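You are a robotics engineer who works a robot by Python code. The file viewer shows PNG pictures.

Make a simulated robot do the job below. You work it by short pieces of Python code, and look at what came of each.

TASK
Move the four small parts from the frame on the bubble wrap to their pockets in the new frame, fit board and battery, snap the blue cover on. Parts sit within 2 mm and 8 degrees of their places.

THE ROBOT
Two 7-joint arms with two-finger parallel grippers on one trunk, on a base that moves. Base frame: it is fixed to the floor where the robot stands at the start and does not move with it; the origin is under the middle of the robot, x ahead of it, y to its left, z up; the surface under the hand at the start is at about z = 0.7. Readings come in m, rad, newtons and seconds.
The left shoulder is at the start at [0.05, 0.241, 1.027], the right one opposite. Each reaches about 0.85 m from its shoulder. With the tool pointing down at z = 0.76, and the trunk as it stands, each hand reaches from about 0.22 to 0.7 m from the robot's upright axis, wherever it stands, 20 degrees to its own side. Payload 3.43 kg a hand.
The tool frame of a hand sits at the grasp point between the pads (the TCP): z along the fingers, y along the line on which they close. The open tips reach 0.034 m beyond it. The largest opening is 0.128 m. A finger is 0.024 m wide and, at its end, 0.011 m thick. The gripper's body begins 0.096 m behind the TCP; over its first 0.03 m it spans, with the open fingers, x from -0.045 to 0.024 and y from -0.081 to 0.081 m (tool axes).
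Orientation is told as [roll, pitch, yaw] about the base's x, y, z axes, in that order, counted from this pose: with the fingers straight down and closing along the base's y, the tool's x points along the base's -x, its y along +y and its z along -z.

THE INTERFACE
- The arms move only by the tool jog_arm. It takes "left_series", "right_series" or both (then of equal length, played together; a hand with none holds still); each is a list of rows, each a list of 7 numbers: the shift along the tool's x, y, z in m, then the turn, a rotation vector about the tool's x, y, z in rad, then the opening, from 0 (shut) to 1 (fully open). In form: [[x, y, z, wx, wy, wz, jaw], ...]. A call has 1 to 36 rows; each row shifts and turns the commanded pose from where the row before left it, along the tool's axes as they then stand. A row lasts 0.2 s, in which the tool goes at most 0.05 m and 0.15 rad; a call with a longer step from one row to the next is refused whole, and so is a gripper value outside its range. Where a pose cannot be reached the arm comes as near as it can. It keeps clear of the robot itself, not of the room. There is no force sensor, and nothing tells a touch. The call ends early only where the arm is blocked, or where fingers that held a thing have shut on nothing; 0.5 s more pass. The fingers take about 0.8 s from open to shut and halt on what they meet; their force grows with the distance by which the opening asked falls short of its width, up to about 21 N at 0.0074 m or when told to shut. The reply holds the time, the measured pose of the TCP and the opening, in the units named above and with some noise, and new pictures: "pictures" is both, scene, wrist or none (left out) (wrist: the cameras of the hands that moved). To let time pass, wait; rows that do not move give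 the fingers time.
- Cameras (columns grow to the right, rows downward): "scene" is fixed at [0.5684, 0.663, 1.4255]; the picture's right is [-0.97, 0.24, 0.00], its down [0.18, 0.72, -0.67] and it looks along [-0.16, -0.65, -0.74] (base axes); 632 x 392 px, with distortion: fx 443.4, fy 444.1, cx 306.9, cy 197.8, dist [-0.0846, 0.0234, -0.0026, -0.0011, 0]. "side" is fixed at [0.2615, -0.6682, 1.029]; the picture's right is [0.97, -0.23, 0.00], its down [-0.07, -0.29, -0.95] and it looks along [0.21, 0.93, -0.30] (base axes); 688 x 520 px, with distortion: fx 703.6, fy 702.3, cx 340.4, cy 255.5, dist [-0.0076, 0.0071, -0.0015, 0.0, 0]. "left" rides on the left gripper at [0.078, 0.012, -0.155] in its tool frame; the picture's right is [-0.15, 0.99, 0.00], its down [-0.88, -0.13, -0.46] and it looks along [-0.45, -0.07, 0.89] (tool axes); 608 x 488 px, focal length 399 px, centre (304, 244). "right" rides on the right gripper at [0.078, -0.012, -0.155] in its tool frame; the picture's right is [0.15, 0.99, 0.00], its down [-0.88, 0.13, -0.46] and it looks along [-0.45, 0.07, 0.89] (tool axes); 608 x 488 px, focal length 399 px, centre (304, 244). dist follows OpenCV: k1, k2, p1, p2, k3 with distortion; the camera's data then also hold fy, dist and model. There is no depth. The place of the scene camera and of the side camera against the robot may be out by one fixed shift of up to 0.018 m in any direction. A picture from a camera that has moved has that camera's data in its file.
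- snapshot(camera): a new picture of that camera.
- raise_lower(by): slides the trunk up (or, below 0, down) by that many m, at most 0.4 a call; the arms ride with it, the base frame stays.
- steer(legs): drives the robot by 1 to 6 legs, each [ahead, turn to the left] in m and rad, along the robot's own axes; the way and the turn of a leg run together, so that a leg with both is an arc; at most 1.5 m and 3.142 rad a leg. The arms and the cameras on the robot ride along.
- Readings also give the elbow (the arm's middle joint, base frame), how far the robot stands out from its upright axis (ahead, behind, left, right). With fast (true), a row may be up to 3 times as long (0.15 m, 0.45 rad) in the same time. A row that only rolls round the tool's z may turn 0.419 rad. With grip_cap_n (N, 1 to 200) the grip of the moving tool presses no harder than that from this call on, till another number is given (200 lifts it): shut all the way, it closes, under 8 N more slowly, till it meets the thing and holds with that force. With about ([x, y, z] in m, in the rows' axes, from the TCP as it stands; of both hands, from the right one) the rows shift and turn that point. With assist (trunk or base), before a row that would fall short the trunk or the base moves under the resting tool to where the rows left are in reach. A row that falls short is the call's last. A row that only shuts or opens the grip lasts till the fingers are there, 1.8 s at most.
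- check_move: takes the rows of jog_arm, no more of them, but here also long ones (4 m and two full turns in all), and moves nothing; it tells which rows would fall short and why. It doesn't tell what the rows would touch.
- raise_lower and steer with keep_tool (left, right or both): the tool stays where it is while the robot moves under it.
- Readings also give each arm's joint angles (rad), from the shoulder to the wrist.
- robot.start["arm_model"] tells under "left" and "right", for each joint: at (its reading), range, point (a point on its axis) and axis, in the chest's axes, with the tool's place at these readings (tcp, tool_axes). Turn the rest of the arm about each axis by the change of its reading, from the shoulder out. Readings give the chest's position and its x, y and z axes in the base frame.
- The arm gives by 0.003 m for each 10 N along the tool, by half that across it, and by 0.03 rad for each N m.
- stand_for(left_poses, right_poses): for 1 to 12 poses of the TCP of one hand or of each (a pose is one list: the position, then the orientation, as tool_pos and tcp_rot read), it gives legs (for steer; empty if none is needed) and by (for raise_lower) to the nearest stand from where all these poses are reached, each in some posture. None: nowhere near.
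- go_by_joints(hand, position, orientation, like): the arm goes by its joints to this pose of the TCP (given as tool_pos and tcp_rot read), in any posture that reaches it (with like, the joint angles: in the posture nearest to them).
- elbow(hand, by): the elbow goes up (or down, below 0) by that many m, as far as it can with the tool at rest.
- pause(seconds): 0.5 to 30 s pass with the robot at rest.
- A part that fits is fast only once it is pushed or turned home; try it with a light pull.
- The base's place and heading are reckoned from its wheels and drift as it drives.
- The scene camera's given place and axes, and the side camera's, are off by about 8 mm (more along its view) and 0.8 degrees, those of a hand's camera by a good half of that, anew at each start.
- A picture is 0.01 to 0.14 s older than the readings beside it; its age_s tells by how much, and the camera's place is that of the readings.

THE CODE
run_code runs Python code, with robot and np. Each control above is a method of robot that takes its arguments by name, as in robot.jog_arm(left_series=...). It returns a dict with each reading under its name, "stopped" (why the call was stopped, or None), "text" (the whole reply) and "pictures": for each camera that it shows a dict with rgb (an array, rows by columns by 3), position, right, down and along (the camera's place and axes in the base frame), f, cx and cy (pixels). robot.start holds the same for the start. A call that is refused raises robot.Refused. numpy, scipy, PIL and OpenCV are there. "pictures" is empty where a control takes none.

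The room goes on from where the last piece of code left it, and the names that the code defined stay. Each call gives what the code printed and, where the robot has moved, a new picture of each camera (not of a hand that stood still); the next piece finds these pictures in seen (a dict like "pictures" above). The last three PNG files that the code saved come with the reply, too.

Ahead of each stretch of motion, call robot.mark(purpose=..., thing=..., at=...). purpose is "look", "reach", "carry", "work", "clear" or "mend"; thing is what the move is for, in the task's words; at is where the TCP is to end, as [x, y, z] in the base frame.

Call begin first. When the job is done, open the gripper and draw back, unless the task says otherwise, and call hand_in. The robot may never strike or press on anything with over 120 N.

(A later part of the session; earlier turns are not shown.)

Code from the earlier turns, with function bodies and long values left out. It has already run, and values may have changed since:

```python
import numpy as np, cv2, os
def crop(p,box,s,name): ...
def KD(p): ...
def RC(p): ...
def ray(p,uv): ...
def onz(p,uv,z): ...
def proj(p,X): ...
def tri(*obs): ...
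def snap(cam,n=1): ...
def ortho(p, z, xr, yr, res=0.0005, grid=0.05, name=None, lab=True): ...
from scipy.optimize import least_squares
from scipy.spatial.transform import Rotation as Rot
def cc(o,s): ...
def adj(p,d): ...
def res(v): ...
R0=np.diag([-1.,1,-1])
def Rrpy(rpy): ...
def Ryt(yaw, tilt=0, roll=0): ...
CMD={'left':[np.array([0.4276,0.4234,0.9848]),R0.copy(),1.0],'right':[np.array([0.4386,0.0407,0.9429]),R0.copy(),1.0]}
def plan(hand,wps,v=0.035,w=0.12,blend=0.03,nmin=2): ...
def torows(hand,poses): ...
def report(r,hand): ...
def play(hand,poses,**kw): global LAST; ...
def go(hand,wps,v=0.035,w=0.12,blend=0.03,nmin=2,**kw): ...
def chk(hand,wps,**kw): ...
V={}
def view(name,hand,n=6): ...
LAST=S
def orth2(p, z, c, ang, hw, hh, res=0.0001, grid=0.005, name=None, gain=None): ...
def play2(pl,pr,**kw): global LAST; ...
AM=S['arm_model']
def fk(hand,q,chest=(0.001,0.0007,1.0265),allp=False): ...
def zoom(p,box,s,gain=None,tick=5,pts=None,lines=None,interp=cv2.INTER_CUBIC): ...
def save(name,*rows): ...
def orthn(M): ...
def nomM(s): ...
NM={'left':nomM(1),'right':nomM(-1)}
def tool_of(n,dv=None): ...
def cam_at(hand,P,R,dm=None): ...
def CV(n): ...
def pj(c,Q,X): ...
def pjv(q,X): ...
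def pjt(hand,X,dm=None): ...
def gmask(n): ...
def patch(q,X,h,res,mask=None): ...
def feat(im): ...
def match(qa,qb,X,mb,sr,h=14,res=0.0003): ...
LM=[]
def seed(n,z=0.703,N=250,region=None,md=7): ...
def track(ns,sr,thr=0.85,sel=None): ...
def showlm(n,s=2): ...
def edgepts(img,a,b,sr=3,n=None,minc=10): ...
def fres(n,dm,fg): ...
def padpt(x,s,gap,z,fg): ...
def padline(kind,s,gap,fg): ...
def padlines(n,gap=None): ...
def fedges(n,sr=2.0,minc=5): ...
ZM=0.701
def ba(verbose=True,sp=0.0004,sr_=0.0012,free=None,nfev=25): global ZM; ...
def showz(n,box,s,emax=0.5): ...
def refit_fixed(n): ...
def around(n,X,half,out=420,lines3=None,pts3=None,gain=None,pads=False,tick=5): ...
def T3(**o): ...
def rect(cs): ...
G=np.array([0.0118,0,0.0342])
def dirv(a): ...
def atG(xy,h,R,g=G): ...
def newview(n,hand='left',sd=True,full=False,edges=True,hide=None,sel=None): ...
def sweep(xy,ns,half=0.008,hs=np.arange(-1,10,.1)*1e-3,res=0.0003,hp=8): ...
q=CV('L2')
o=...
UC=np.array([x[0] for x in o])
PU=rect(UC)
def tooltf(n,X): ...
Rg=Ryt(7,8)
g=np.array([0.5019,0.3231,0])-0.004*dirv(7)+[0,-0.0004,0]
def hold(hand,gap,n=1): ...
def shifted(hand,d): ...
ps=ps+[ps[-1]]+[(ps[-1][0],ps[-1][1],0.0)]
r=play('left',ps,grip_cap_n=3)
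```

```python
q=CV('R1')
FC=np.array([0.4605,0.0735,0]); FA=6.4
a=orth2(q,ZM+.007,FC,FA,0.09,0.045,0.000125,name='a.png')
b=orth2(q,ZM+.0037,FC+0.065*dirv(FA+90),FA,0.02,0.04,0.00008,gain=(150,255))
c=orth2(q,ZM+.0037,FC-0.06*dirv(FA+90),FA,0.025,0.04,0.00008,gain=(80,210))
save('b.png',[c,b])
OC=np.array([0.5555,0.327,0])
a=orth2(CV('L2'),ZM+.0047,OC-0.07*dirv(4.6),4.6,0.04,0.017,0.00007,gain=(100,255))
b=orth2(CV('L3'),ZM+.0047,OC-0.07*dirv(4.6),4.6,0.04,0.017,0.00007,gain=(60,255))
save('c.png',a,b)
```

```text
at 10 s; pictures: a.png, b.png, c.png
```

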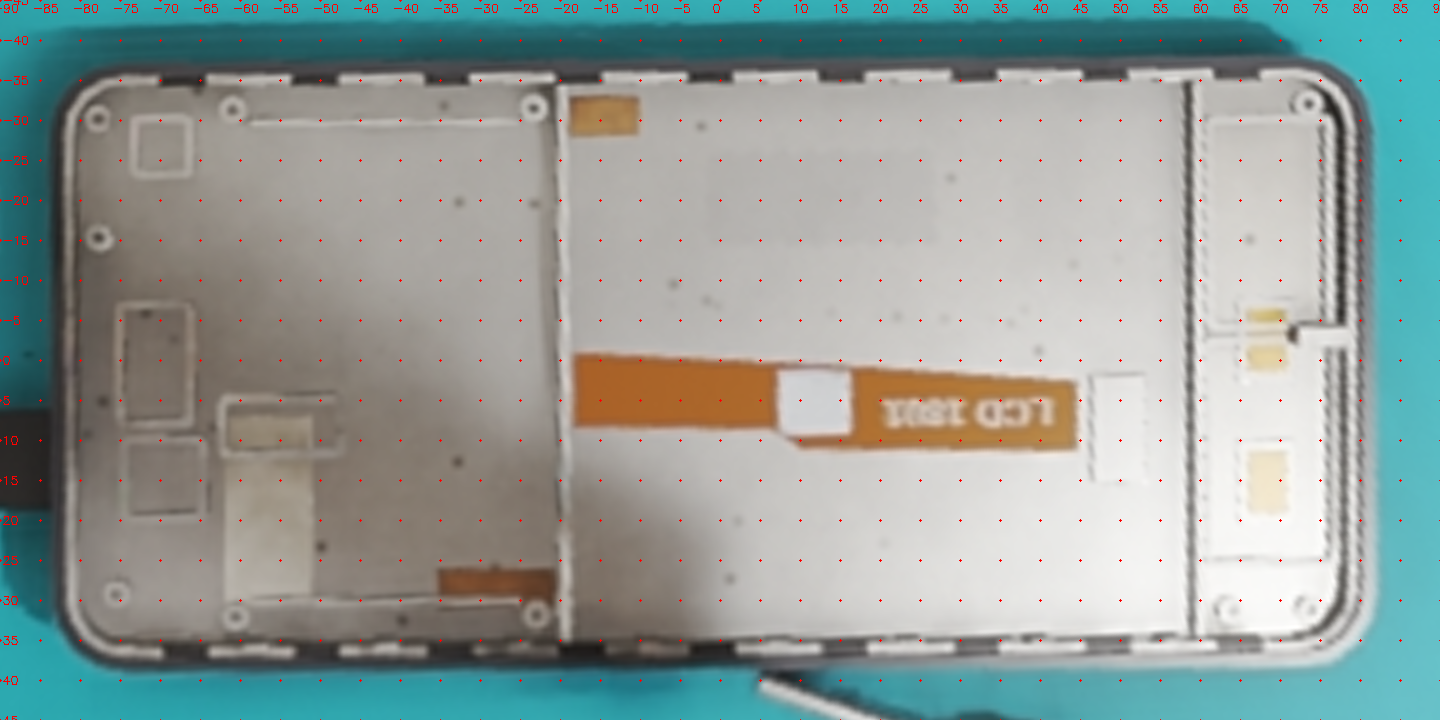

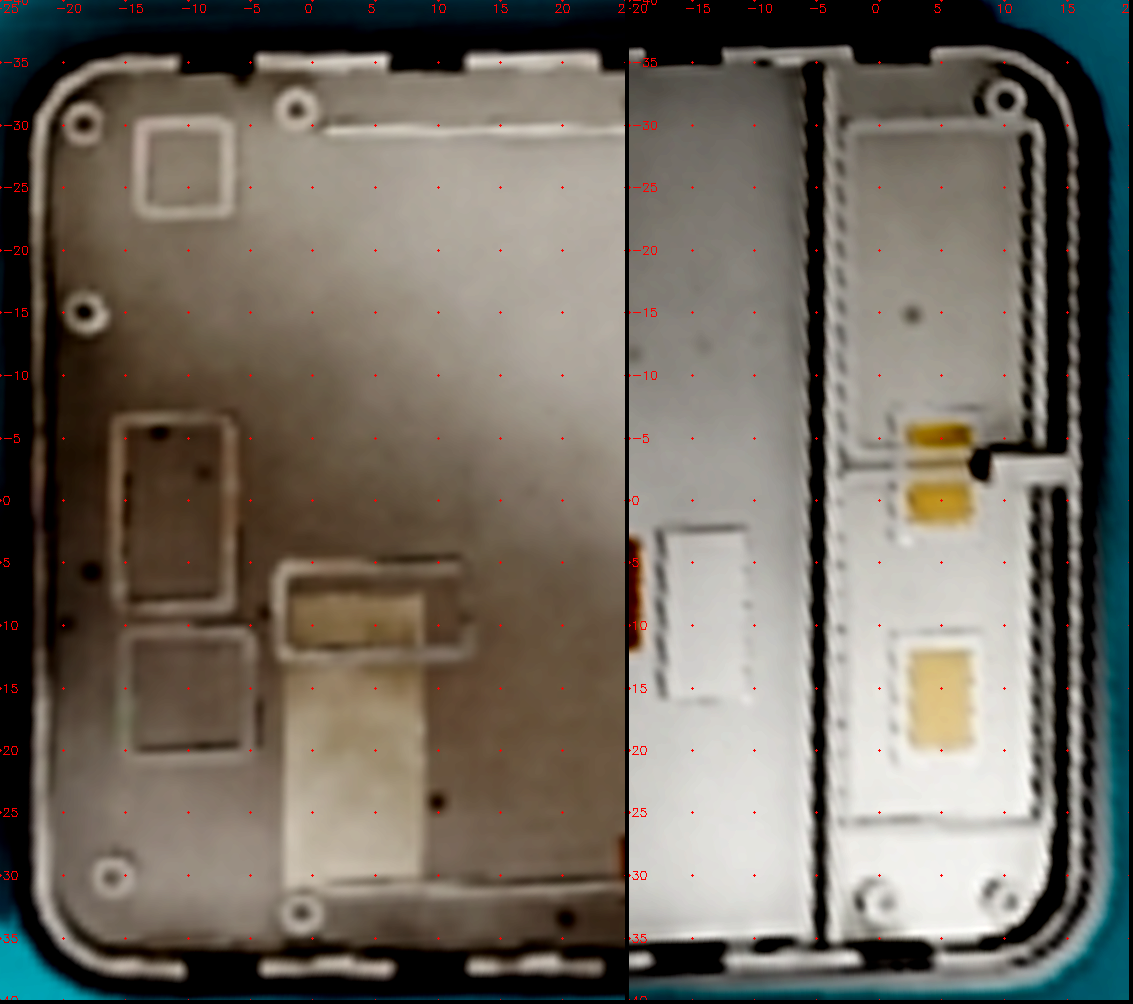

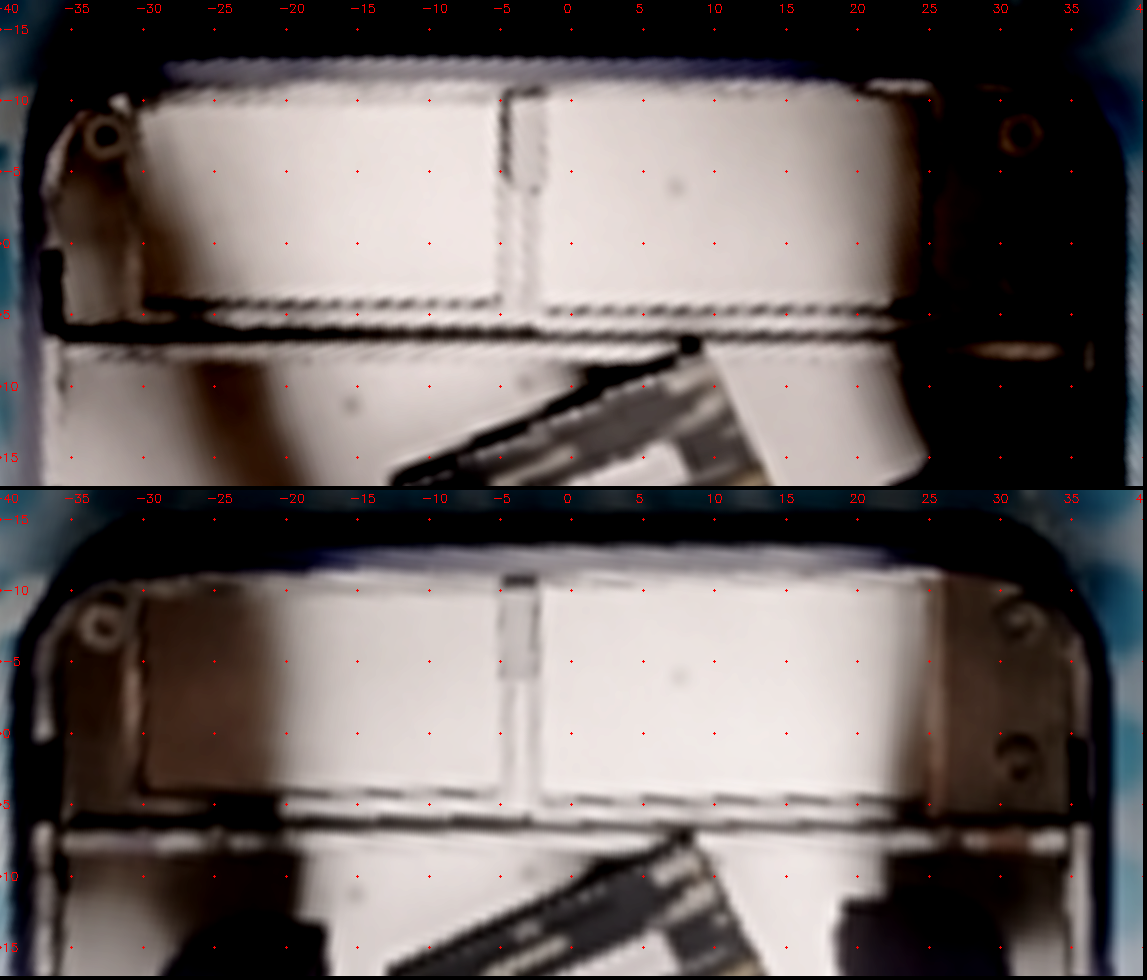

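```python
def F(u,v,h=0): return FC+u*1e-3*dirv(FA+90)+v*1e-3*dirv(FA)+[0,0,ZM+h*1e-3]
PD=F(70.0,-16.7,3); PEk=F(69.9,12.0,3); PB=F(-71.1,1.2,3); PCk=F(-69.9,15.5,3)
FC=F(-0.4,0.5)*[1,1,0]; FA=6.7
def toF(X):
    d=np.atleast_2d(X)-FC-[0,0,ZM]; return (np.stack([d@dirv(FA+90),d@dirv(FA),d[:,2]],1)*1e3).round(2)
print(FC,toF([PD,PEk,PB,PCk]))
def frame_of(cs):
    cs=np.array(cs); a=(cs[1]-cs[0]+cs[2]-cs[3]); b=(cs[3]-cs[0]+cs[2]-cs[1]); a/=np.linalg.norm(a); b-=a*(a@b); b/=np.linalg.norm(b); return cs.mean(0),np.array([a,b,np.cross(a,b)]).T
UT=np.array([[7.1,-13.4,33.6],[16.8,8.2,30.4],[5.8,13.4,32.7],[-4.0,-8.2,36.2]])*1e-3
ct,Bt=frame_of(UT)
Bw=np.array([dirv(FA),dirv(FA-90),[0,0,-1]]).T
Rd=Bw@Bt.T; print('rpy',Rot.from_matrix(Rd@R0).as_euler('xyz',degrees=True))
tgt=PD+[0,0,0.0008]-Rd@ct
w=[(shifted('left',[0,0,0.035]),None,None),(tgt+[0,0,0.04],Rd,None),(tgt+[0,0,0.014],Rd,None)]
c=chk('left',w,w=0.14)
if 'every row' in c['text']:
    robot.mark(purpose='carry',thing='small part (port board) to its pocket in the new frame',at=(tgt+[0,0,0.005]).tolist())
    go('left',w,w=0.14)
    def hid(X,m=8): 
        u=pjt('left',X); return [np.vstack([u+d for d in([m,m],[m,-m],[-m,m],[-m,-m])])]
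    def kill(c,r):
        for l in LM:
            if np.linalg.norm(l['X'][:2]-np.array(c)[:2])<r: l['dead']=True
    kill(PU,0.02)
    newview('L5',hide=hid(UT),edges=False); view('Si5','side',6)
    save('a.png',zoom(V['L5'],(235,130,385,260),8,pts=pjt('left',UT)))
```

```text
[0.46104147 0.07315823 0.        ] [[ 70.49 -16.83   3.  ]
 [ 70.24  11.87   3.  ]
 [-70.7    0.33   3.  ]
 [-69.58  14.64   3.  ]]
rpy [  -2.59789195  -13.6484947  -108.08439694]
19 rows: every row is in reach
left t 13.8 stopped None pos [0.4397 0.1429 0.7539] err mm [1.7 0.7 1.3] rot err mrad [1.6 1.2 8. ] gap 0.0267
   q [-1.166, 2.553, 0.869, 1.751, 2.115, -0.979, -1.052] elbow [0.3038, 0.3974, 1.1209] chest [0.0008, 0.0003, 1.0285]
L5 cam in tool [ 0.0768  0.0125 -0.1536] [-0.45   -0.0668  0.8905]
L5 matched 35; 
L5 matched 38; 
median px 0.087 n 1255
   L5 [-1.13  0.82 -0.16  0.3   0.46 -0.8 ] 38 0.11
G at [0.4389 0.1472 0.716 ] h 14.95 actual-cmd at G [ 1.32  1.28 -0.63] rot [2.4 0.8 6.9]
at 14 s; pictures: scene, left, side, a.png
```

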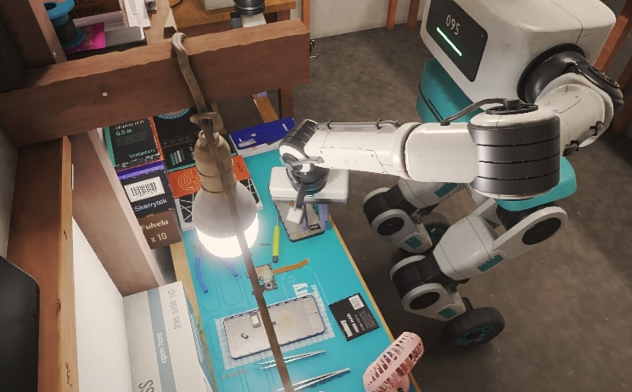

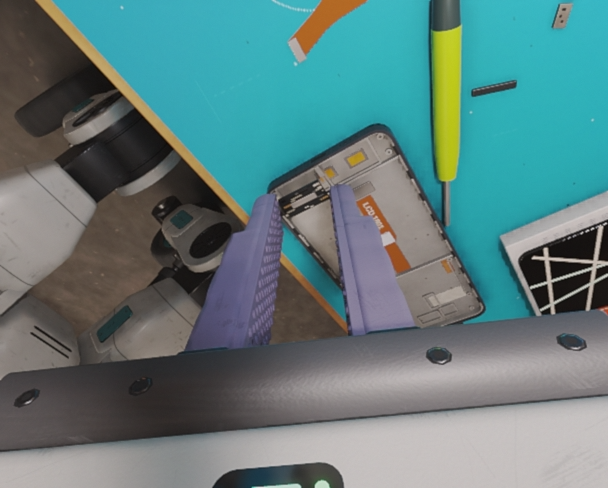

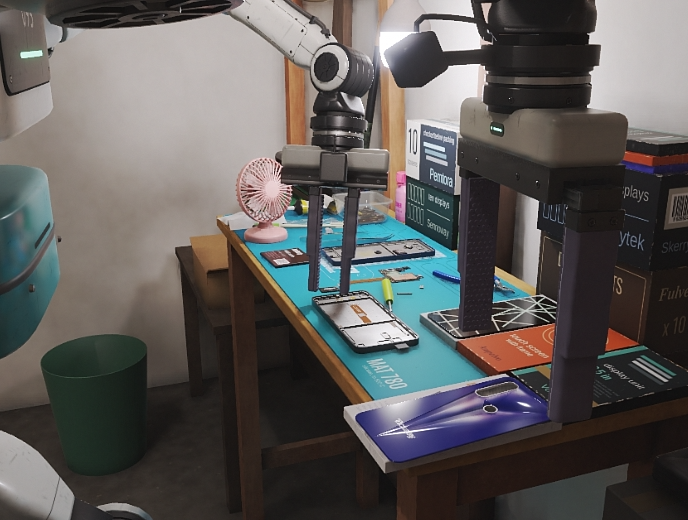

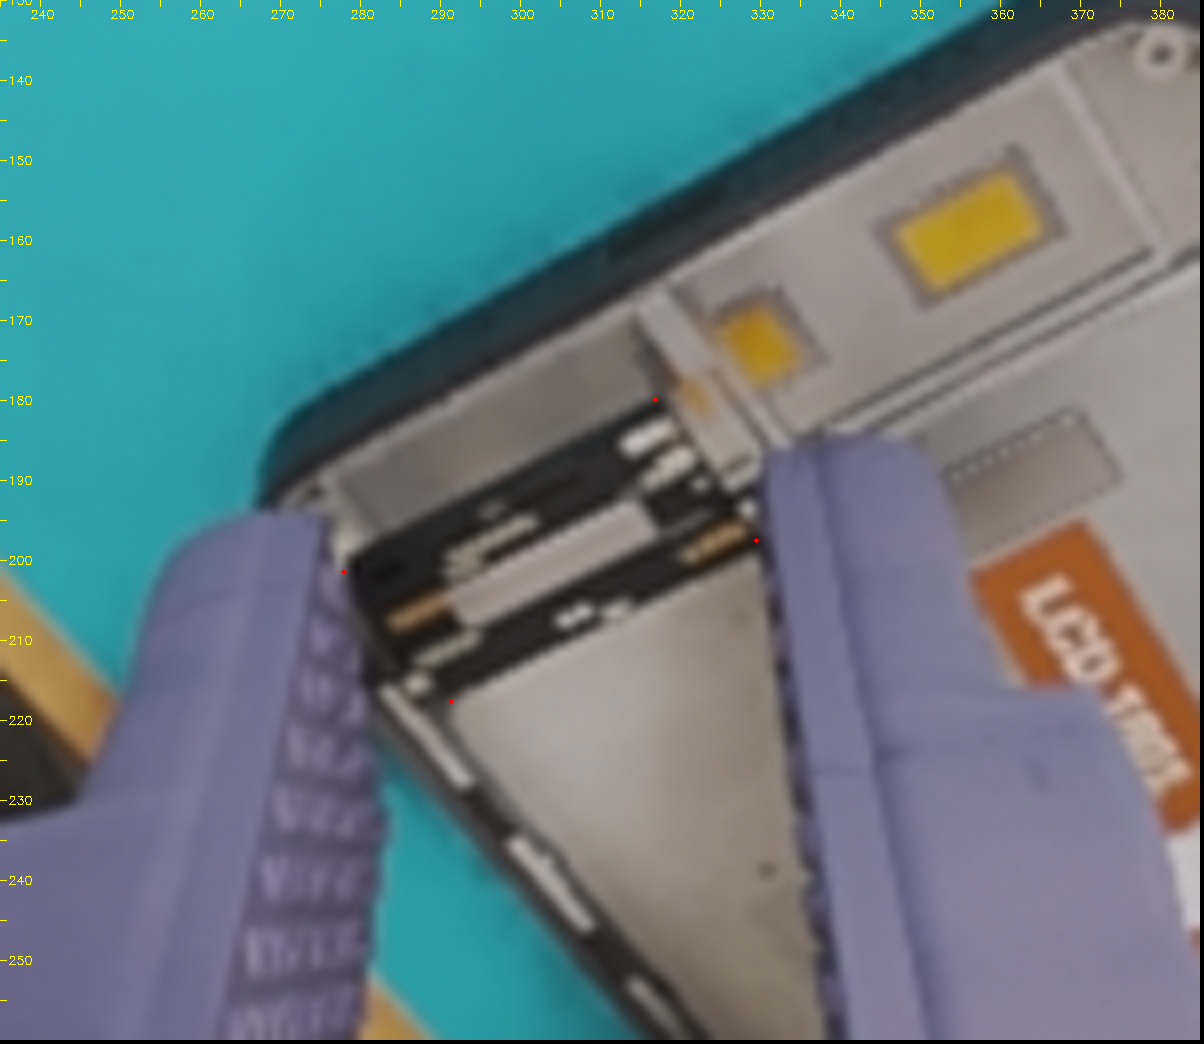

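```python
def seed(n,z=None,N=400,region=None,md=6,sep=0.0025):
    q=CV(n); m=cv2.erode(gmask(n),np.ones((13,13),np.uint8),borderValue=0); g=feat(q['rgb'].astype(np.float32)); k=0; z=ZM+.003 if z is None else z
    vv,uu=np.mgrid[:488,:608]; d=np.stack([(uu-304)/399,(vv-244)/399,np.ones_like(uu)],-1)@RC(q); W=q['position']+d*((z-q['position'][2])/d[...,2:])
    u=(W[...,0]-0.459)*0.9938+(W[...,1]-0.073)*0.1115; m[~((u>-0.05)&(u<0.21)&(W[...,1]>-0.115)&(W[...,1]<0.385))]=0
    for uv in cv2.goodFeaturesToTrack(g,N,0.001,md,mask=m,blockSize=5)[:,0]+.5:
        X=onz(q,uv,z)
        if region and not region(X): continue
        if any(np.linalg.norm(X[:2]-l['X'][:2])<sep for l in LM if not l.get('dead')): continue
        a,_=patch(q,X,14,0.0003); tq=((a[...,1]>a[...,0]+8)&(a[...,2]>a[...,0]+8)&(a[...,1]>110)).mean()
        if tq>0.97: X=onz(q,uv,ZM)
        LM.append(dict(X=X,ref=n,obs={n:uv.astype(float)},mat=tq>0.97)); k+=1
    return k
LM[:]=[l for l in LM if len(l['obs'])>1 and l.get('err',0)<1.0]
print(seed('L5'),seed('R1'),seed('L3'),seed('L2'),seed('L1'))
kill(PU,0.02)
HV=lambda:[n for n in V if V[n]['hand'] in NM]
import time; t0=time.time()
for it in range(2):
    track(HV(),7,0.82); ba(it==1)
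    for l in LM:
        if l.get('err',0)>0.9 and not l.get('dead'): l['X'][2]=ZM+(0 if l['mat'] else .004)
print(time.time()-t0)
save('a.png',showz('L5',(150,0,600,340),3))
q=CV('L5'); save('b.png',[orth2(CV(n),ZM+.004,F(65,0),FA,0.02,0.04,0.00008) for n in('L5','R1')])
P,R=tool_of('L5'); print(toF(P+UT@R.T))
save('c.png',around('Si5',P+R@ct,0.03,900,lines3=[P+UT[[0,1,2,3,0]]@R.T]))
```

```text
123 225 286 142 127
L0 matched 344; R0 matched 320; R1 matched 47; L1 matched 189; R2 matched 43; L2 matched 242; L3 matched 144; L4 matched 294; L5 matched 35; 
L0 matched 350; R0 matched 348; R1 matched 57; L1 matched 190; R2 matched 48; L2 matched 246; L3 matched 147; L4 matched 300; L5 matched 47; 
median px 0.094 n 2539
left [ 1.96  0.25 -6.34  5.79  4.97 -4.2 ] sd [0.19 0.12 0.49 0.5  1.06 0.72]
right [ 1.98  3.09 -3.78  9.75 -4.17 -7.41] sd [0.19 0.17 0.49 0.57 1.16 0.81]
pad [11.86 34.5   0.47 -2.39  0.1 ] [0.07 0.46 0.05 1.23 0.86] mat 0.7007 0.52
   R0 [ 0.21  0.7  -0.64  0.17  0.06  0.88] 413 0.1
   R1 [-0.42 -0.55 -0.15  1.17  0.95  0.79] 310 0.06
   L1 [ 0.54 -0.32  0.53 -0.47 -0.29  0.27] 364 0.1
   R2 [ 0.47 -0.71 -0.11 -0.86 -0.87 -1.  ] 48 0.06
   L2 [ 0.21 -0.2   0.27 -1.22 -1.65 -0.61] 333 0.07
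   L3 [ 0.54  0.71  0.23 -0.79  1.42  0.23] 326 0.09
   L4 [-0.22  0.12  0.32  1.67 -0.82 -0.16] 303 0.11
   L5 [-1.04  0.42  0.05  0.21  0.36 -0.41] 82 0.11
14.731731414794922
[[ 77.36 -27.21  17.77]
 [ 77.46  -3.31  17.62]
 [ 65.08  -3.33  17.73]
 [ 64.83 -27.31  17.6 ]]
at 14 s; pictures: a.png, b.png, c.png
```

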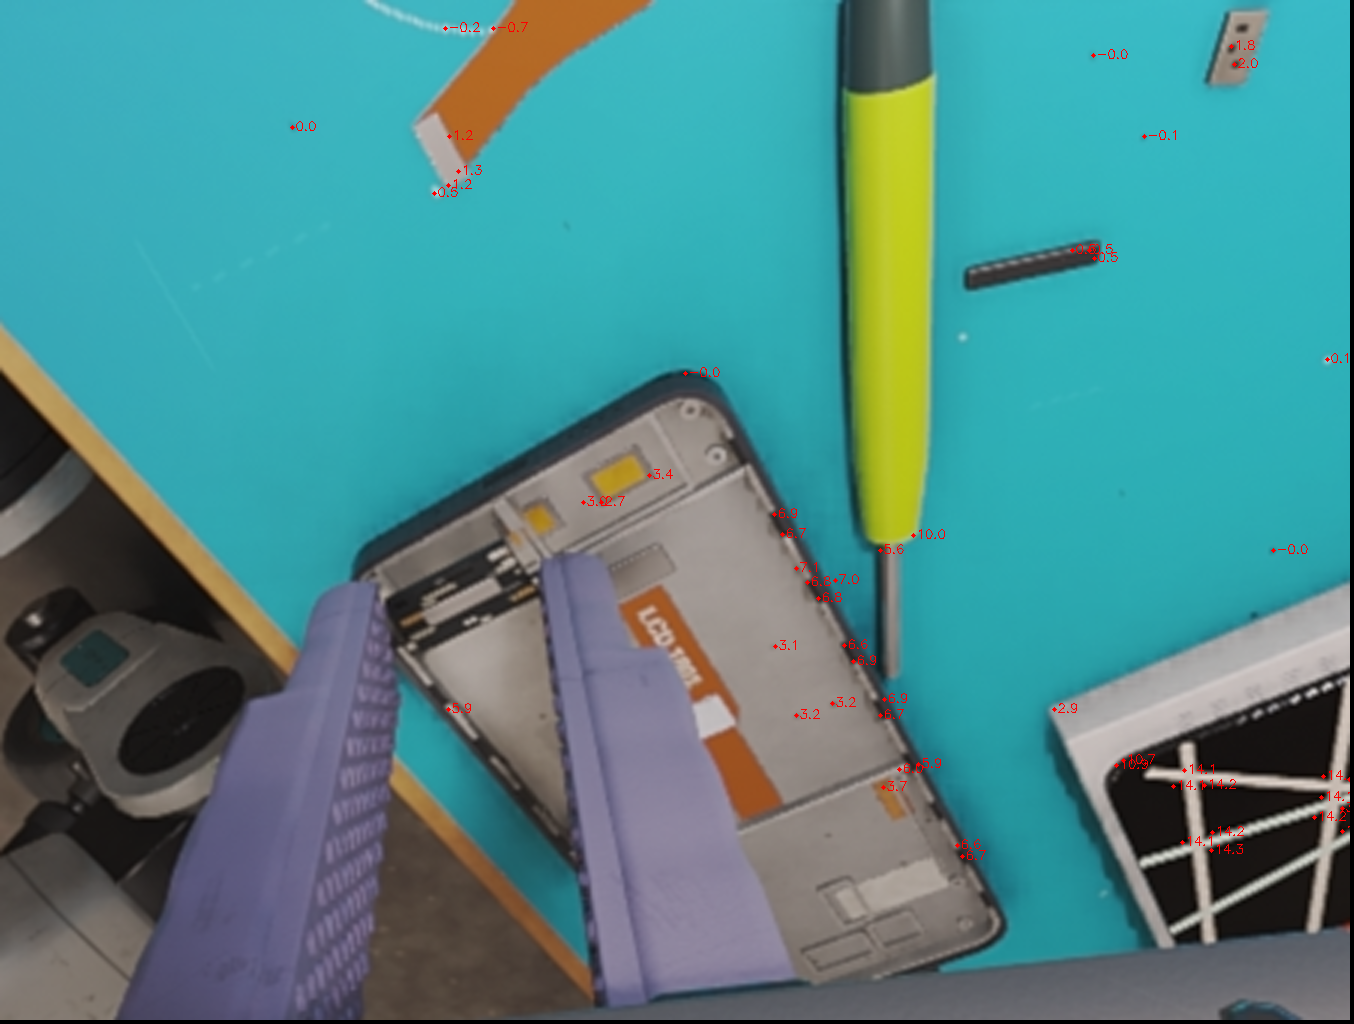

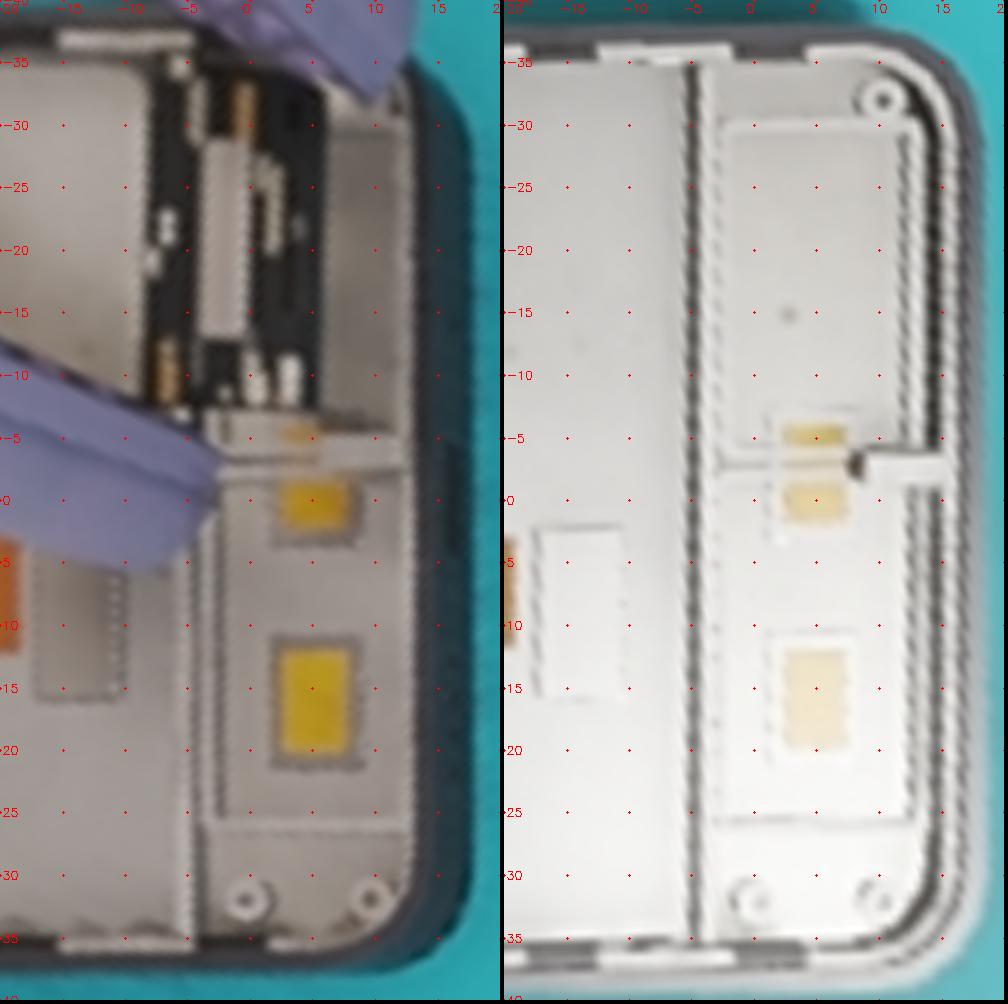

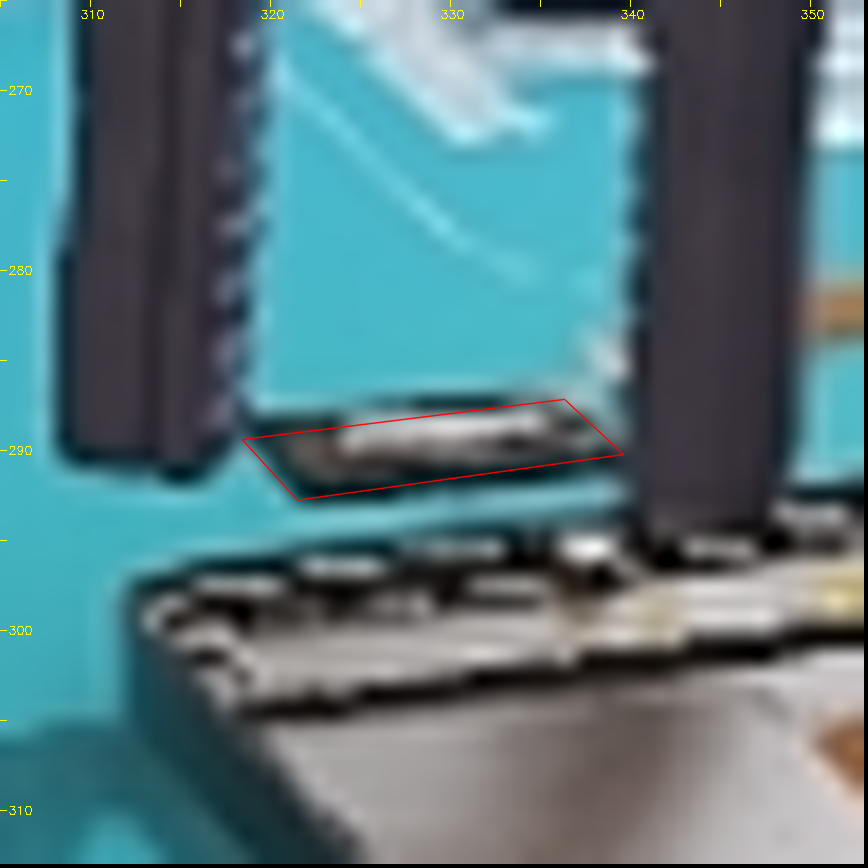

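```python
refit_fixed('Si0')
def dF(u,v,h=0): return u*1e-3*dirv(FA+90)+v*1e-3*dirv(FA)+np.array([0,0,h*1e-3])
def inF(n,T): P,R=tool_of(n); return toF(P+np.atleast_2d(T)@R.T)
cur=inF('L5',UT).mean(0); d=np.array([69.8,-16.85,9.9])-cur; print(d)
go('left',[(shifted('left',dF(d[0],d[1],d[2]*.5)),None,None),(shifted('left',dF(*d)),None,None)],v=0.003,blend=0.001)
newview('L6',hide=hid(UT),edges=False); view('Si6','side',6)
c=inF('L6',UT); print(c,c.mean(0))
def rectF(u,v,du,dv,h): return np.array([F(u+a*du/2,v+b*dv/2,h) for a,b in((-1,-1),(1,-1),(1,1),(-1,1),(-1,-1))])
P,R=tool_of('L6')
save('a.png',[around('L6',P+R@ct,0.025,700,lines3=[rectF(69.8,-16.85,14,25,c[:,2].mean())]),around('Si6',P+R@ct,0.025,700,lines3=[P+UT[[0,1,2,3,0]]@R.T])])
```

```text
side 239 [ 0.0048 -0.0024 -0.0065  0.0036  0.0063  0.0002] 0.13113296022430632
[-1.3825 -1.56   -7.78  ]
left t 15.6 stopped None pos [0.4352 0.1422 0.7475] err mm [-1.4  1.5  2.7] rot err mrad [ 0.1 -0.4 -0.5] gap 0.0267
   q [-1.159, 2.564, 0.843, 1.761, 2.122, -0.949, -1.059] elbow [0.2999, 0.3992, 1.1231] chest [-0.0007, -0.0004, 1.0271]
L6 cam in tool [ 0.0773  0.0121 -0.1549] [-0.4502 -0.0655  0.8906]
L6 matched 85; 
L6 matched 87; 
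median px 0.094 n 2648
   L6 [ 0.42  0.   -1.06  0.71 -0.55 -0.34] 87 0.11
G at [0.4363 0.1464 0.7098] h 9.13 actual-cmd at G [0.03 2.04 1.  ] rot [ 1.5 -1.5  1.4]
[[ 77.37 -30.    11.39]
 [ 77.33  -6.11  11.29]
 [ 64.95  -6.2   11.41]
 [ 64.84 -30.17  11.24]] [ 71.1225 -18.12    11.3325]
at 16 s; pictures: scene, left, side, a.png
```

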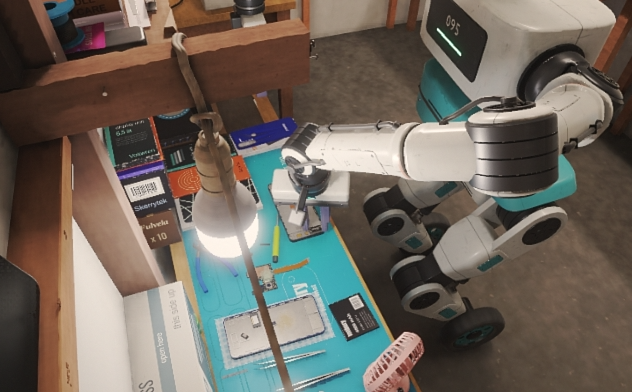

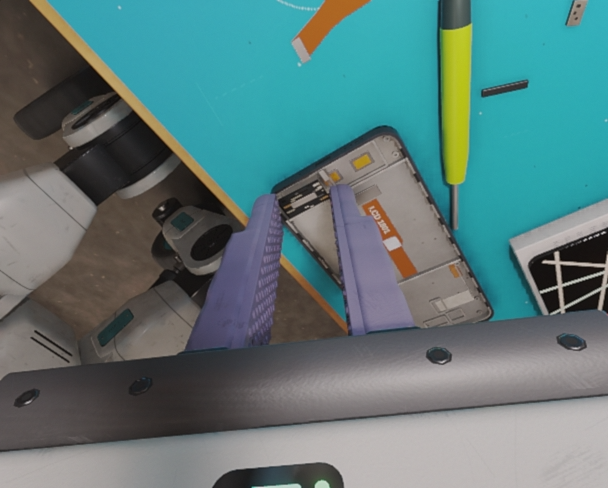

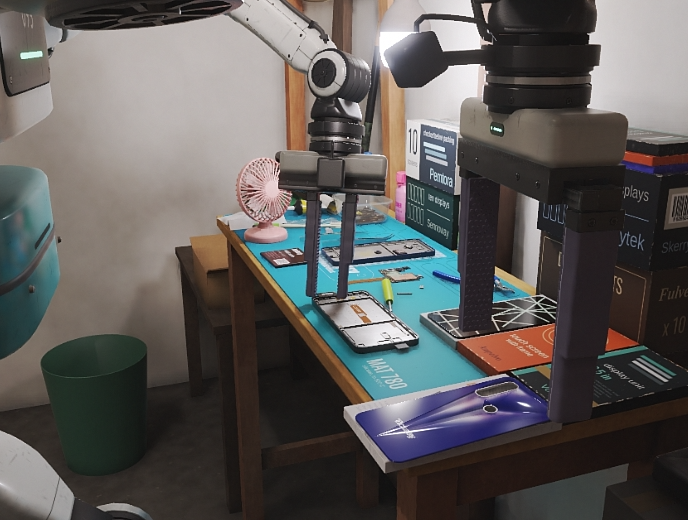

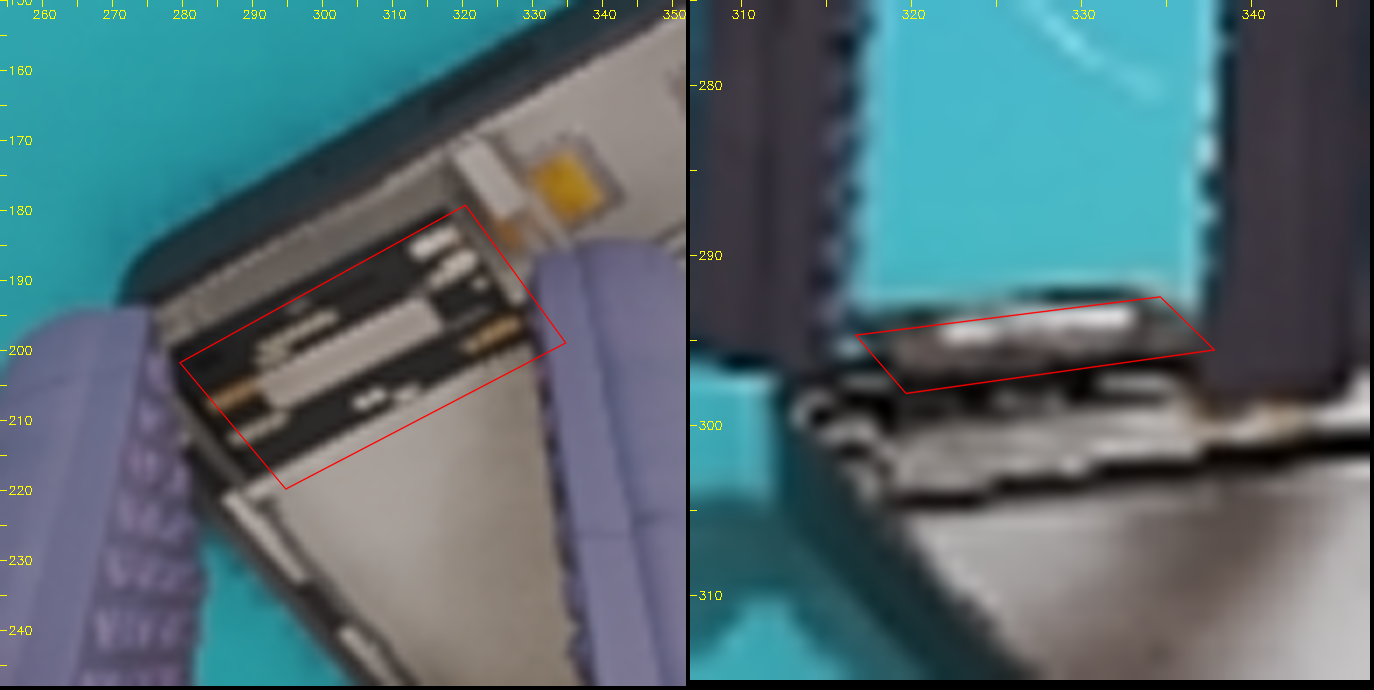

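```python
ps=plan('left',[(shifted('left',dF(-1.0,1.0,-1.2)),None,None)],v=0.003); play('left',ps+[ps[-1]])
newview('L7',hide=hid(UT),edges=False); view('Si7','side',6)
c=inF('L7',UT); print(c,c.mean(0))
P,R=tool_of('L7')
save('a.png',[around('L7',P+R@ct,0.025,700,lines3=[rectF(69.8,-16.85,14,25,c[:,2].mean())]),around('Si7',P+R@ct,0.025,700,lines3=[P+UT[[0,1,2,3,0]]@R.T])])
```

```text
left t 15.9 stopped None pos [0.4353 0.1422 0.7474] err mm [-2.4  2.4  3.8] rot err mrad [ 0.1 -0.4 -0.5] gap 0.0267
   q [-1.161, 2.564, 0.843, 1.759, 2.122, -0.949, -1.059] elbow [0.2999, 0.3992, 1.1231] chest [-0.0007, -0.0004, 1.0271]
time: 15.9
left_tool_pos: [0.4353, 0.1422, 0.7474]
left_tcp_rot: [-0.045, -0.238, -1.887]
left_finger_gap: 0.0267
left_joint angles: [-1.161, 2.564, 0.843, 1.759, 2.122, -0.949, -1.059]
left_elbow: [0.2999, 0.3992, 1.1231]
left hand out of reach, approached as far as the arm can: row 1 (row 1: joint 1, 2 at its end (1 is at the shoulder); short by 0.003 m and 0.0 rad)
right_tool_pos: [0.4784, -0.2696, 0.8404]
right_tcp_rot: [0.0, 0.0, -0.001]
right_finger_gap: 0.1281
right_joint angles: [1.806, 0.89, -1.738, 1.696, -1.422, 1.569, -2.347]
right_elbow: [0.2573, -0.47, 1.0723]
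left joints allow a turn about the tool's z of: [1.92, -4.014]
trunk travel left (down, up): [-0.198, 0.203]
robot x, y, heading: [-0.0039, 0.0009, -0.003]
stands out: [0.528, 0.28, 0.471, 0.536]
chest position: [-0.0007, -0.0004, 1.0271]
chest axes: [[1.0, 0.0, 0.0], [0.0, 1.0, 0.0], [0.0, 0.0, 1.0]]
L7 cam in tool [ 0.0773  0.0122 -0.1549] [-0.4503 -0.0654  0.8906]
L7 matched 85; 
L7 matched 89; 
median px 0.094 n 2738
   L7 [ 0.29 -0.01 -1.12  0.74 -0.27 -0.74] 89 0.1
G at [0.4363 0.1464 0.7097] h 8.97 actual-cmd at G [-1.    2.9   2.05] rot [ 1.5 -1.2  1. ]
[[ 77.35 -29.93  11.23]
 [ 77.3   -6.03  11.13]
 [ 64.92  -6.13  11.25]
 [ 64.82 -30.11  11.08]] [ 71.0975 -18.05    11.1725]
at 16 s; pictures: scene, side, a.png
```

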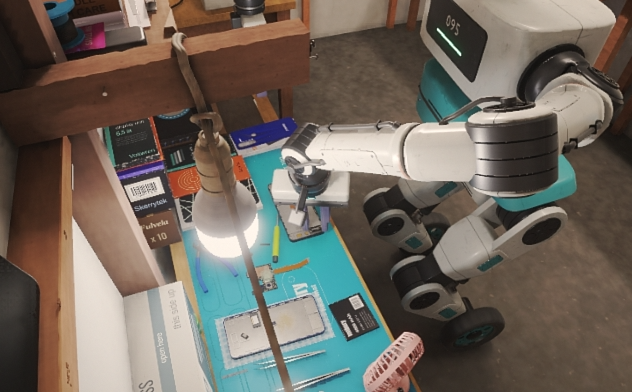

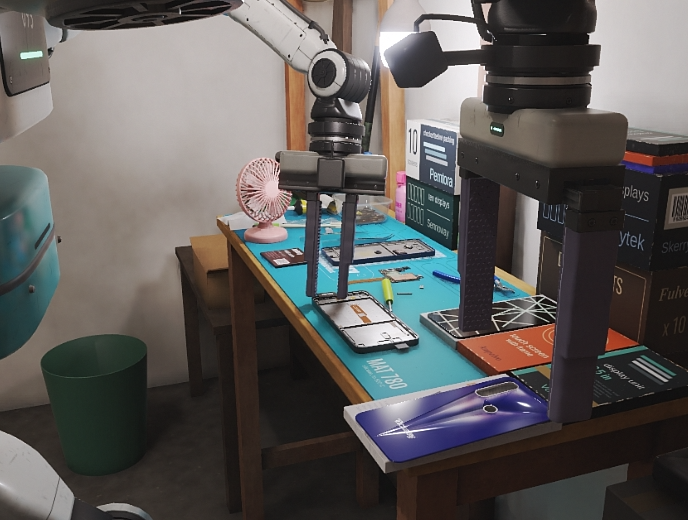

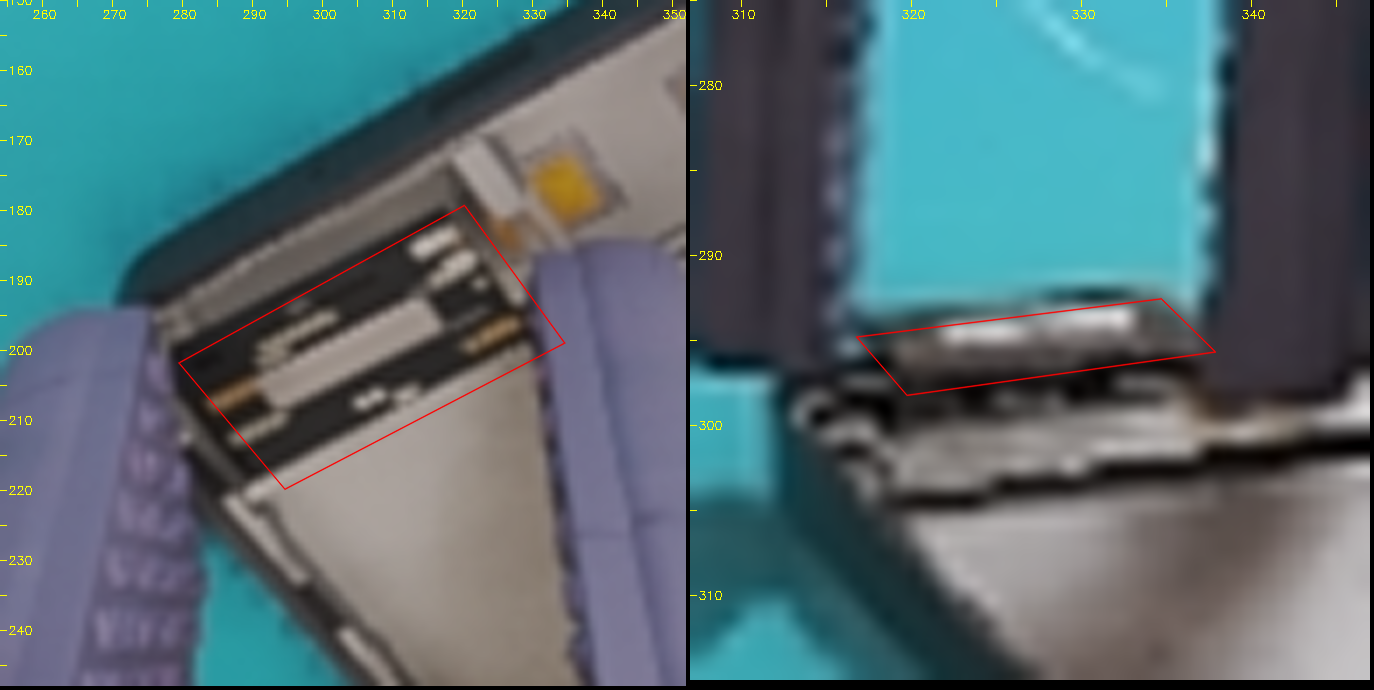

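```python
from scipy.optimize import minimize
def ikm(hand,P,R,q0,dz=0,hd=0,bx=(0,0)):
    Z=Rot.from_euler('z',hd,degrees=True).as_matrix(); Pl=Z.T@(np.array(P)-[bx[0],bx[1],dz]); Rl=Z.T@R; rg=np.array(AM[hand]['range'])
    def ce(x):
        p,r=fk(hand,x[:7]); return np.r_[p-Pl,Rot.from_matrix(r@Rl.T).as_rotvec()*.3]
    q1=least_squares(lambda q:np.r_[ce(q),(q-q0)*.003],np.array(q0,float)).x
    s=minimize(lambda x:-x[7],np.r_[q1,0],constraints=[dict(type='eq',fun=ce),dict(type='ineq',fun=lambda x:np.r_[x[:7]-rg[:,0]-x[7],rg[:,1]-x[:7]-x[7],0.7-x[7],1.0-abs(x[:3]-q1[:3])])],method='SLSQP',options=dict(maxiter=40))
    return (s.x[7] if np.linalg.norm(ce(s.x))<1e-3 else -9),s.x[:7]
qL=np.array(LAST['left_joint angles']); qR=np.array(LAST['right_joint angles'])
def pz(xy,yaw,tilt,h=0.005): R=Ryt(yaw,tilt); return atG(xy,h,R,G if tilt else np.array([0,0,.034])),R
LP=dict(now=(CMD['left'][0],CMD['left'][1]),spk=pz((.585,.309),97,27),spkP=pz((.465,.144),6,27),ear=pz((.607,.335),41,29),earP=pz((.47,.003),-83,29),cam=pz((.554,.322),24,19),camP=pz((.484,.006),-83,19),brd=pz((.55,.222),3,0),brdP=pz((.465,.035),-83,0),bat=pz((.415,.339),-81,0),batP=pz((.459,.093),-83,0))
RP=dict(cov=pz((.47,-.185),8,0,.012),covP=pz((.461,.073),-83,0))
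print(list(LP),list(RP))
for dz,hd,bx in[(0,0,(0,0)),(-.1,0,(0,0)),(-.1,-10,(0,0)),(-.1,-15,(0,0)),(-.1,-20,(0,0)),(-.06,-20,(0,0)),(-.12,-25,(0,0)),(-.1,-20,(.047,-.017)),(-.1,-25,(.045,-.021))]:
    ml=[]
    for k,(P,R) in LP.items():
        q0=qL.copy(); q0[6]=np.arctan2(-R[0,1],R[1,1])+.8; ml.append(ikm('left',P,R,q0,dz,hd,bx)[0])
    mr=[]
    for k,(P,R) in RP.items():
        q0=qR.copy(); q0[6]=-2.2-np.arctan2(-R[0,1],R[1,1]); mr.append(ikm('right',P,R,q0,dz,hd,bx)[0])
    print(dz,hd,bx,np.round(ml,2),np.round(mr,2))
qN=np.array([1.9,0.5,-2.2,1.75,2.1,-.95,-1.06]); ml=[]
for k,(P,R) in LP.items():
    q0=qN.copy(); q0[6]=np.arctan2(-R[0,1],R[1,1])+.8; m,q=ikm('left',P,R,q0); print(k,round(m,2),q.round(2))
```

```text
['now', 'spk', 'spkP', 'ear', 'earP', 'cam', 'camP', 'brd', 'brdP', 'bat', 'batP'] ['cov', 'covP']
0 0 (0, 0) [-0.01 -0.26 -0.05 -0.03 -0.15  0.1  -0.23 -0.1  -0.31  0.32 -0.18] [0.68 0.36]
-0.1 0 (0, 0) [ 0.08 -0.18  0.06  0.08 -0.06  0.21 -0.17 -0.02 -0.28  0.45 -0.12] [0.6  0.36]
-0.1 -10 (0, 0) [ 0.3   0.05  0.19  0.31  0.14  0.47  0.04  0.21 -0.06  0.44  0.09] [0.58 0.1 ]
-0.1 -15 (0, 0) [0.42 0.17 0.11 0.45 0.24 0.58 0.14 0.33 0.04 0.22 0.19] [ 0.53 -0.03]
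-0.1 -20 (0, 0) [0.41 0.29 0.04 0.62 0.36 0.52 0.25 0.47 0.15 0.14 0.3 ] [ 0.48 -0.19]
-0.06 -20 (0, 0) [0.4  0.24 0.03 0.56 0.31 0.51 0.21 0.43 0.12 0.22 0.26] [ 0.5  -0.18]
-0.12 -25 (0, 0) [ 0.36  0.4  -0.02  0.56  0.34  0.47  0.38  0.59  0.27  0.04  0.4 ] [ 0.4 -0.4]
-0.1 -20 (0.047, -0.017) [ 0.23  0.41 -0.14  0.44  0.22  0.36  0.33  0.57  0.21  0.08  0.28] [ 0.61 -0.11]
-0.1 -25 (0.045, -0.021) [ 0.18  0.46 -0.2   0.39  0.15  0.32  0.26  0.28  0.3   0.03  0.2 ] [ 0.5  -0.26]
now 0.7 [ 1.66  0.71 -1.86  1.75  1.82 -1.22 -0.93]
spk 0.47 [ 1.67  0.35 -2.09  1.    1.57 -1.54  2.32]
spkP 0.38 [ 1.88  0.56 -2.18  2.13  1.04 -1.13  1.84]
ear 0.7 [ 1.6   0.75 -1.87  1.51  1.08 -1.28  1.62]
earP 0.7 [ 1.6   0.53 -1.86  1.72  1.73 -0.81 -0.35]
cam 0.7 [ 1.64  0.91 -1.87  1.67  1.27 -1.21  1.26]
camP 0.7 [ 1.64  0.39 -1.86  1.59  1.74 -0.99 -0.32]
brd 0.68 [ 1.66  0.6  -1.89  1.35  1.71 -1.33  0.77]
brdP 0.67 [ 1.65  0.27 -1.83  1.54  1.65 -1.33 -0.2 ]
bat 0.58 [ 1.77  1.18 -1.98  1.93  1.56 -1.33 -0.67]
batP 0.7 [ 1.68  0.44 -1.87  1.68  1.64 -1.31 -0.24]
at 16 s; pictures: none, as the robot has not moved
```

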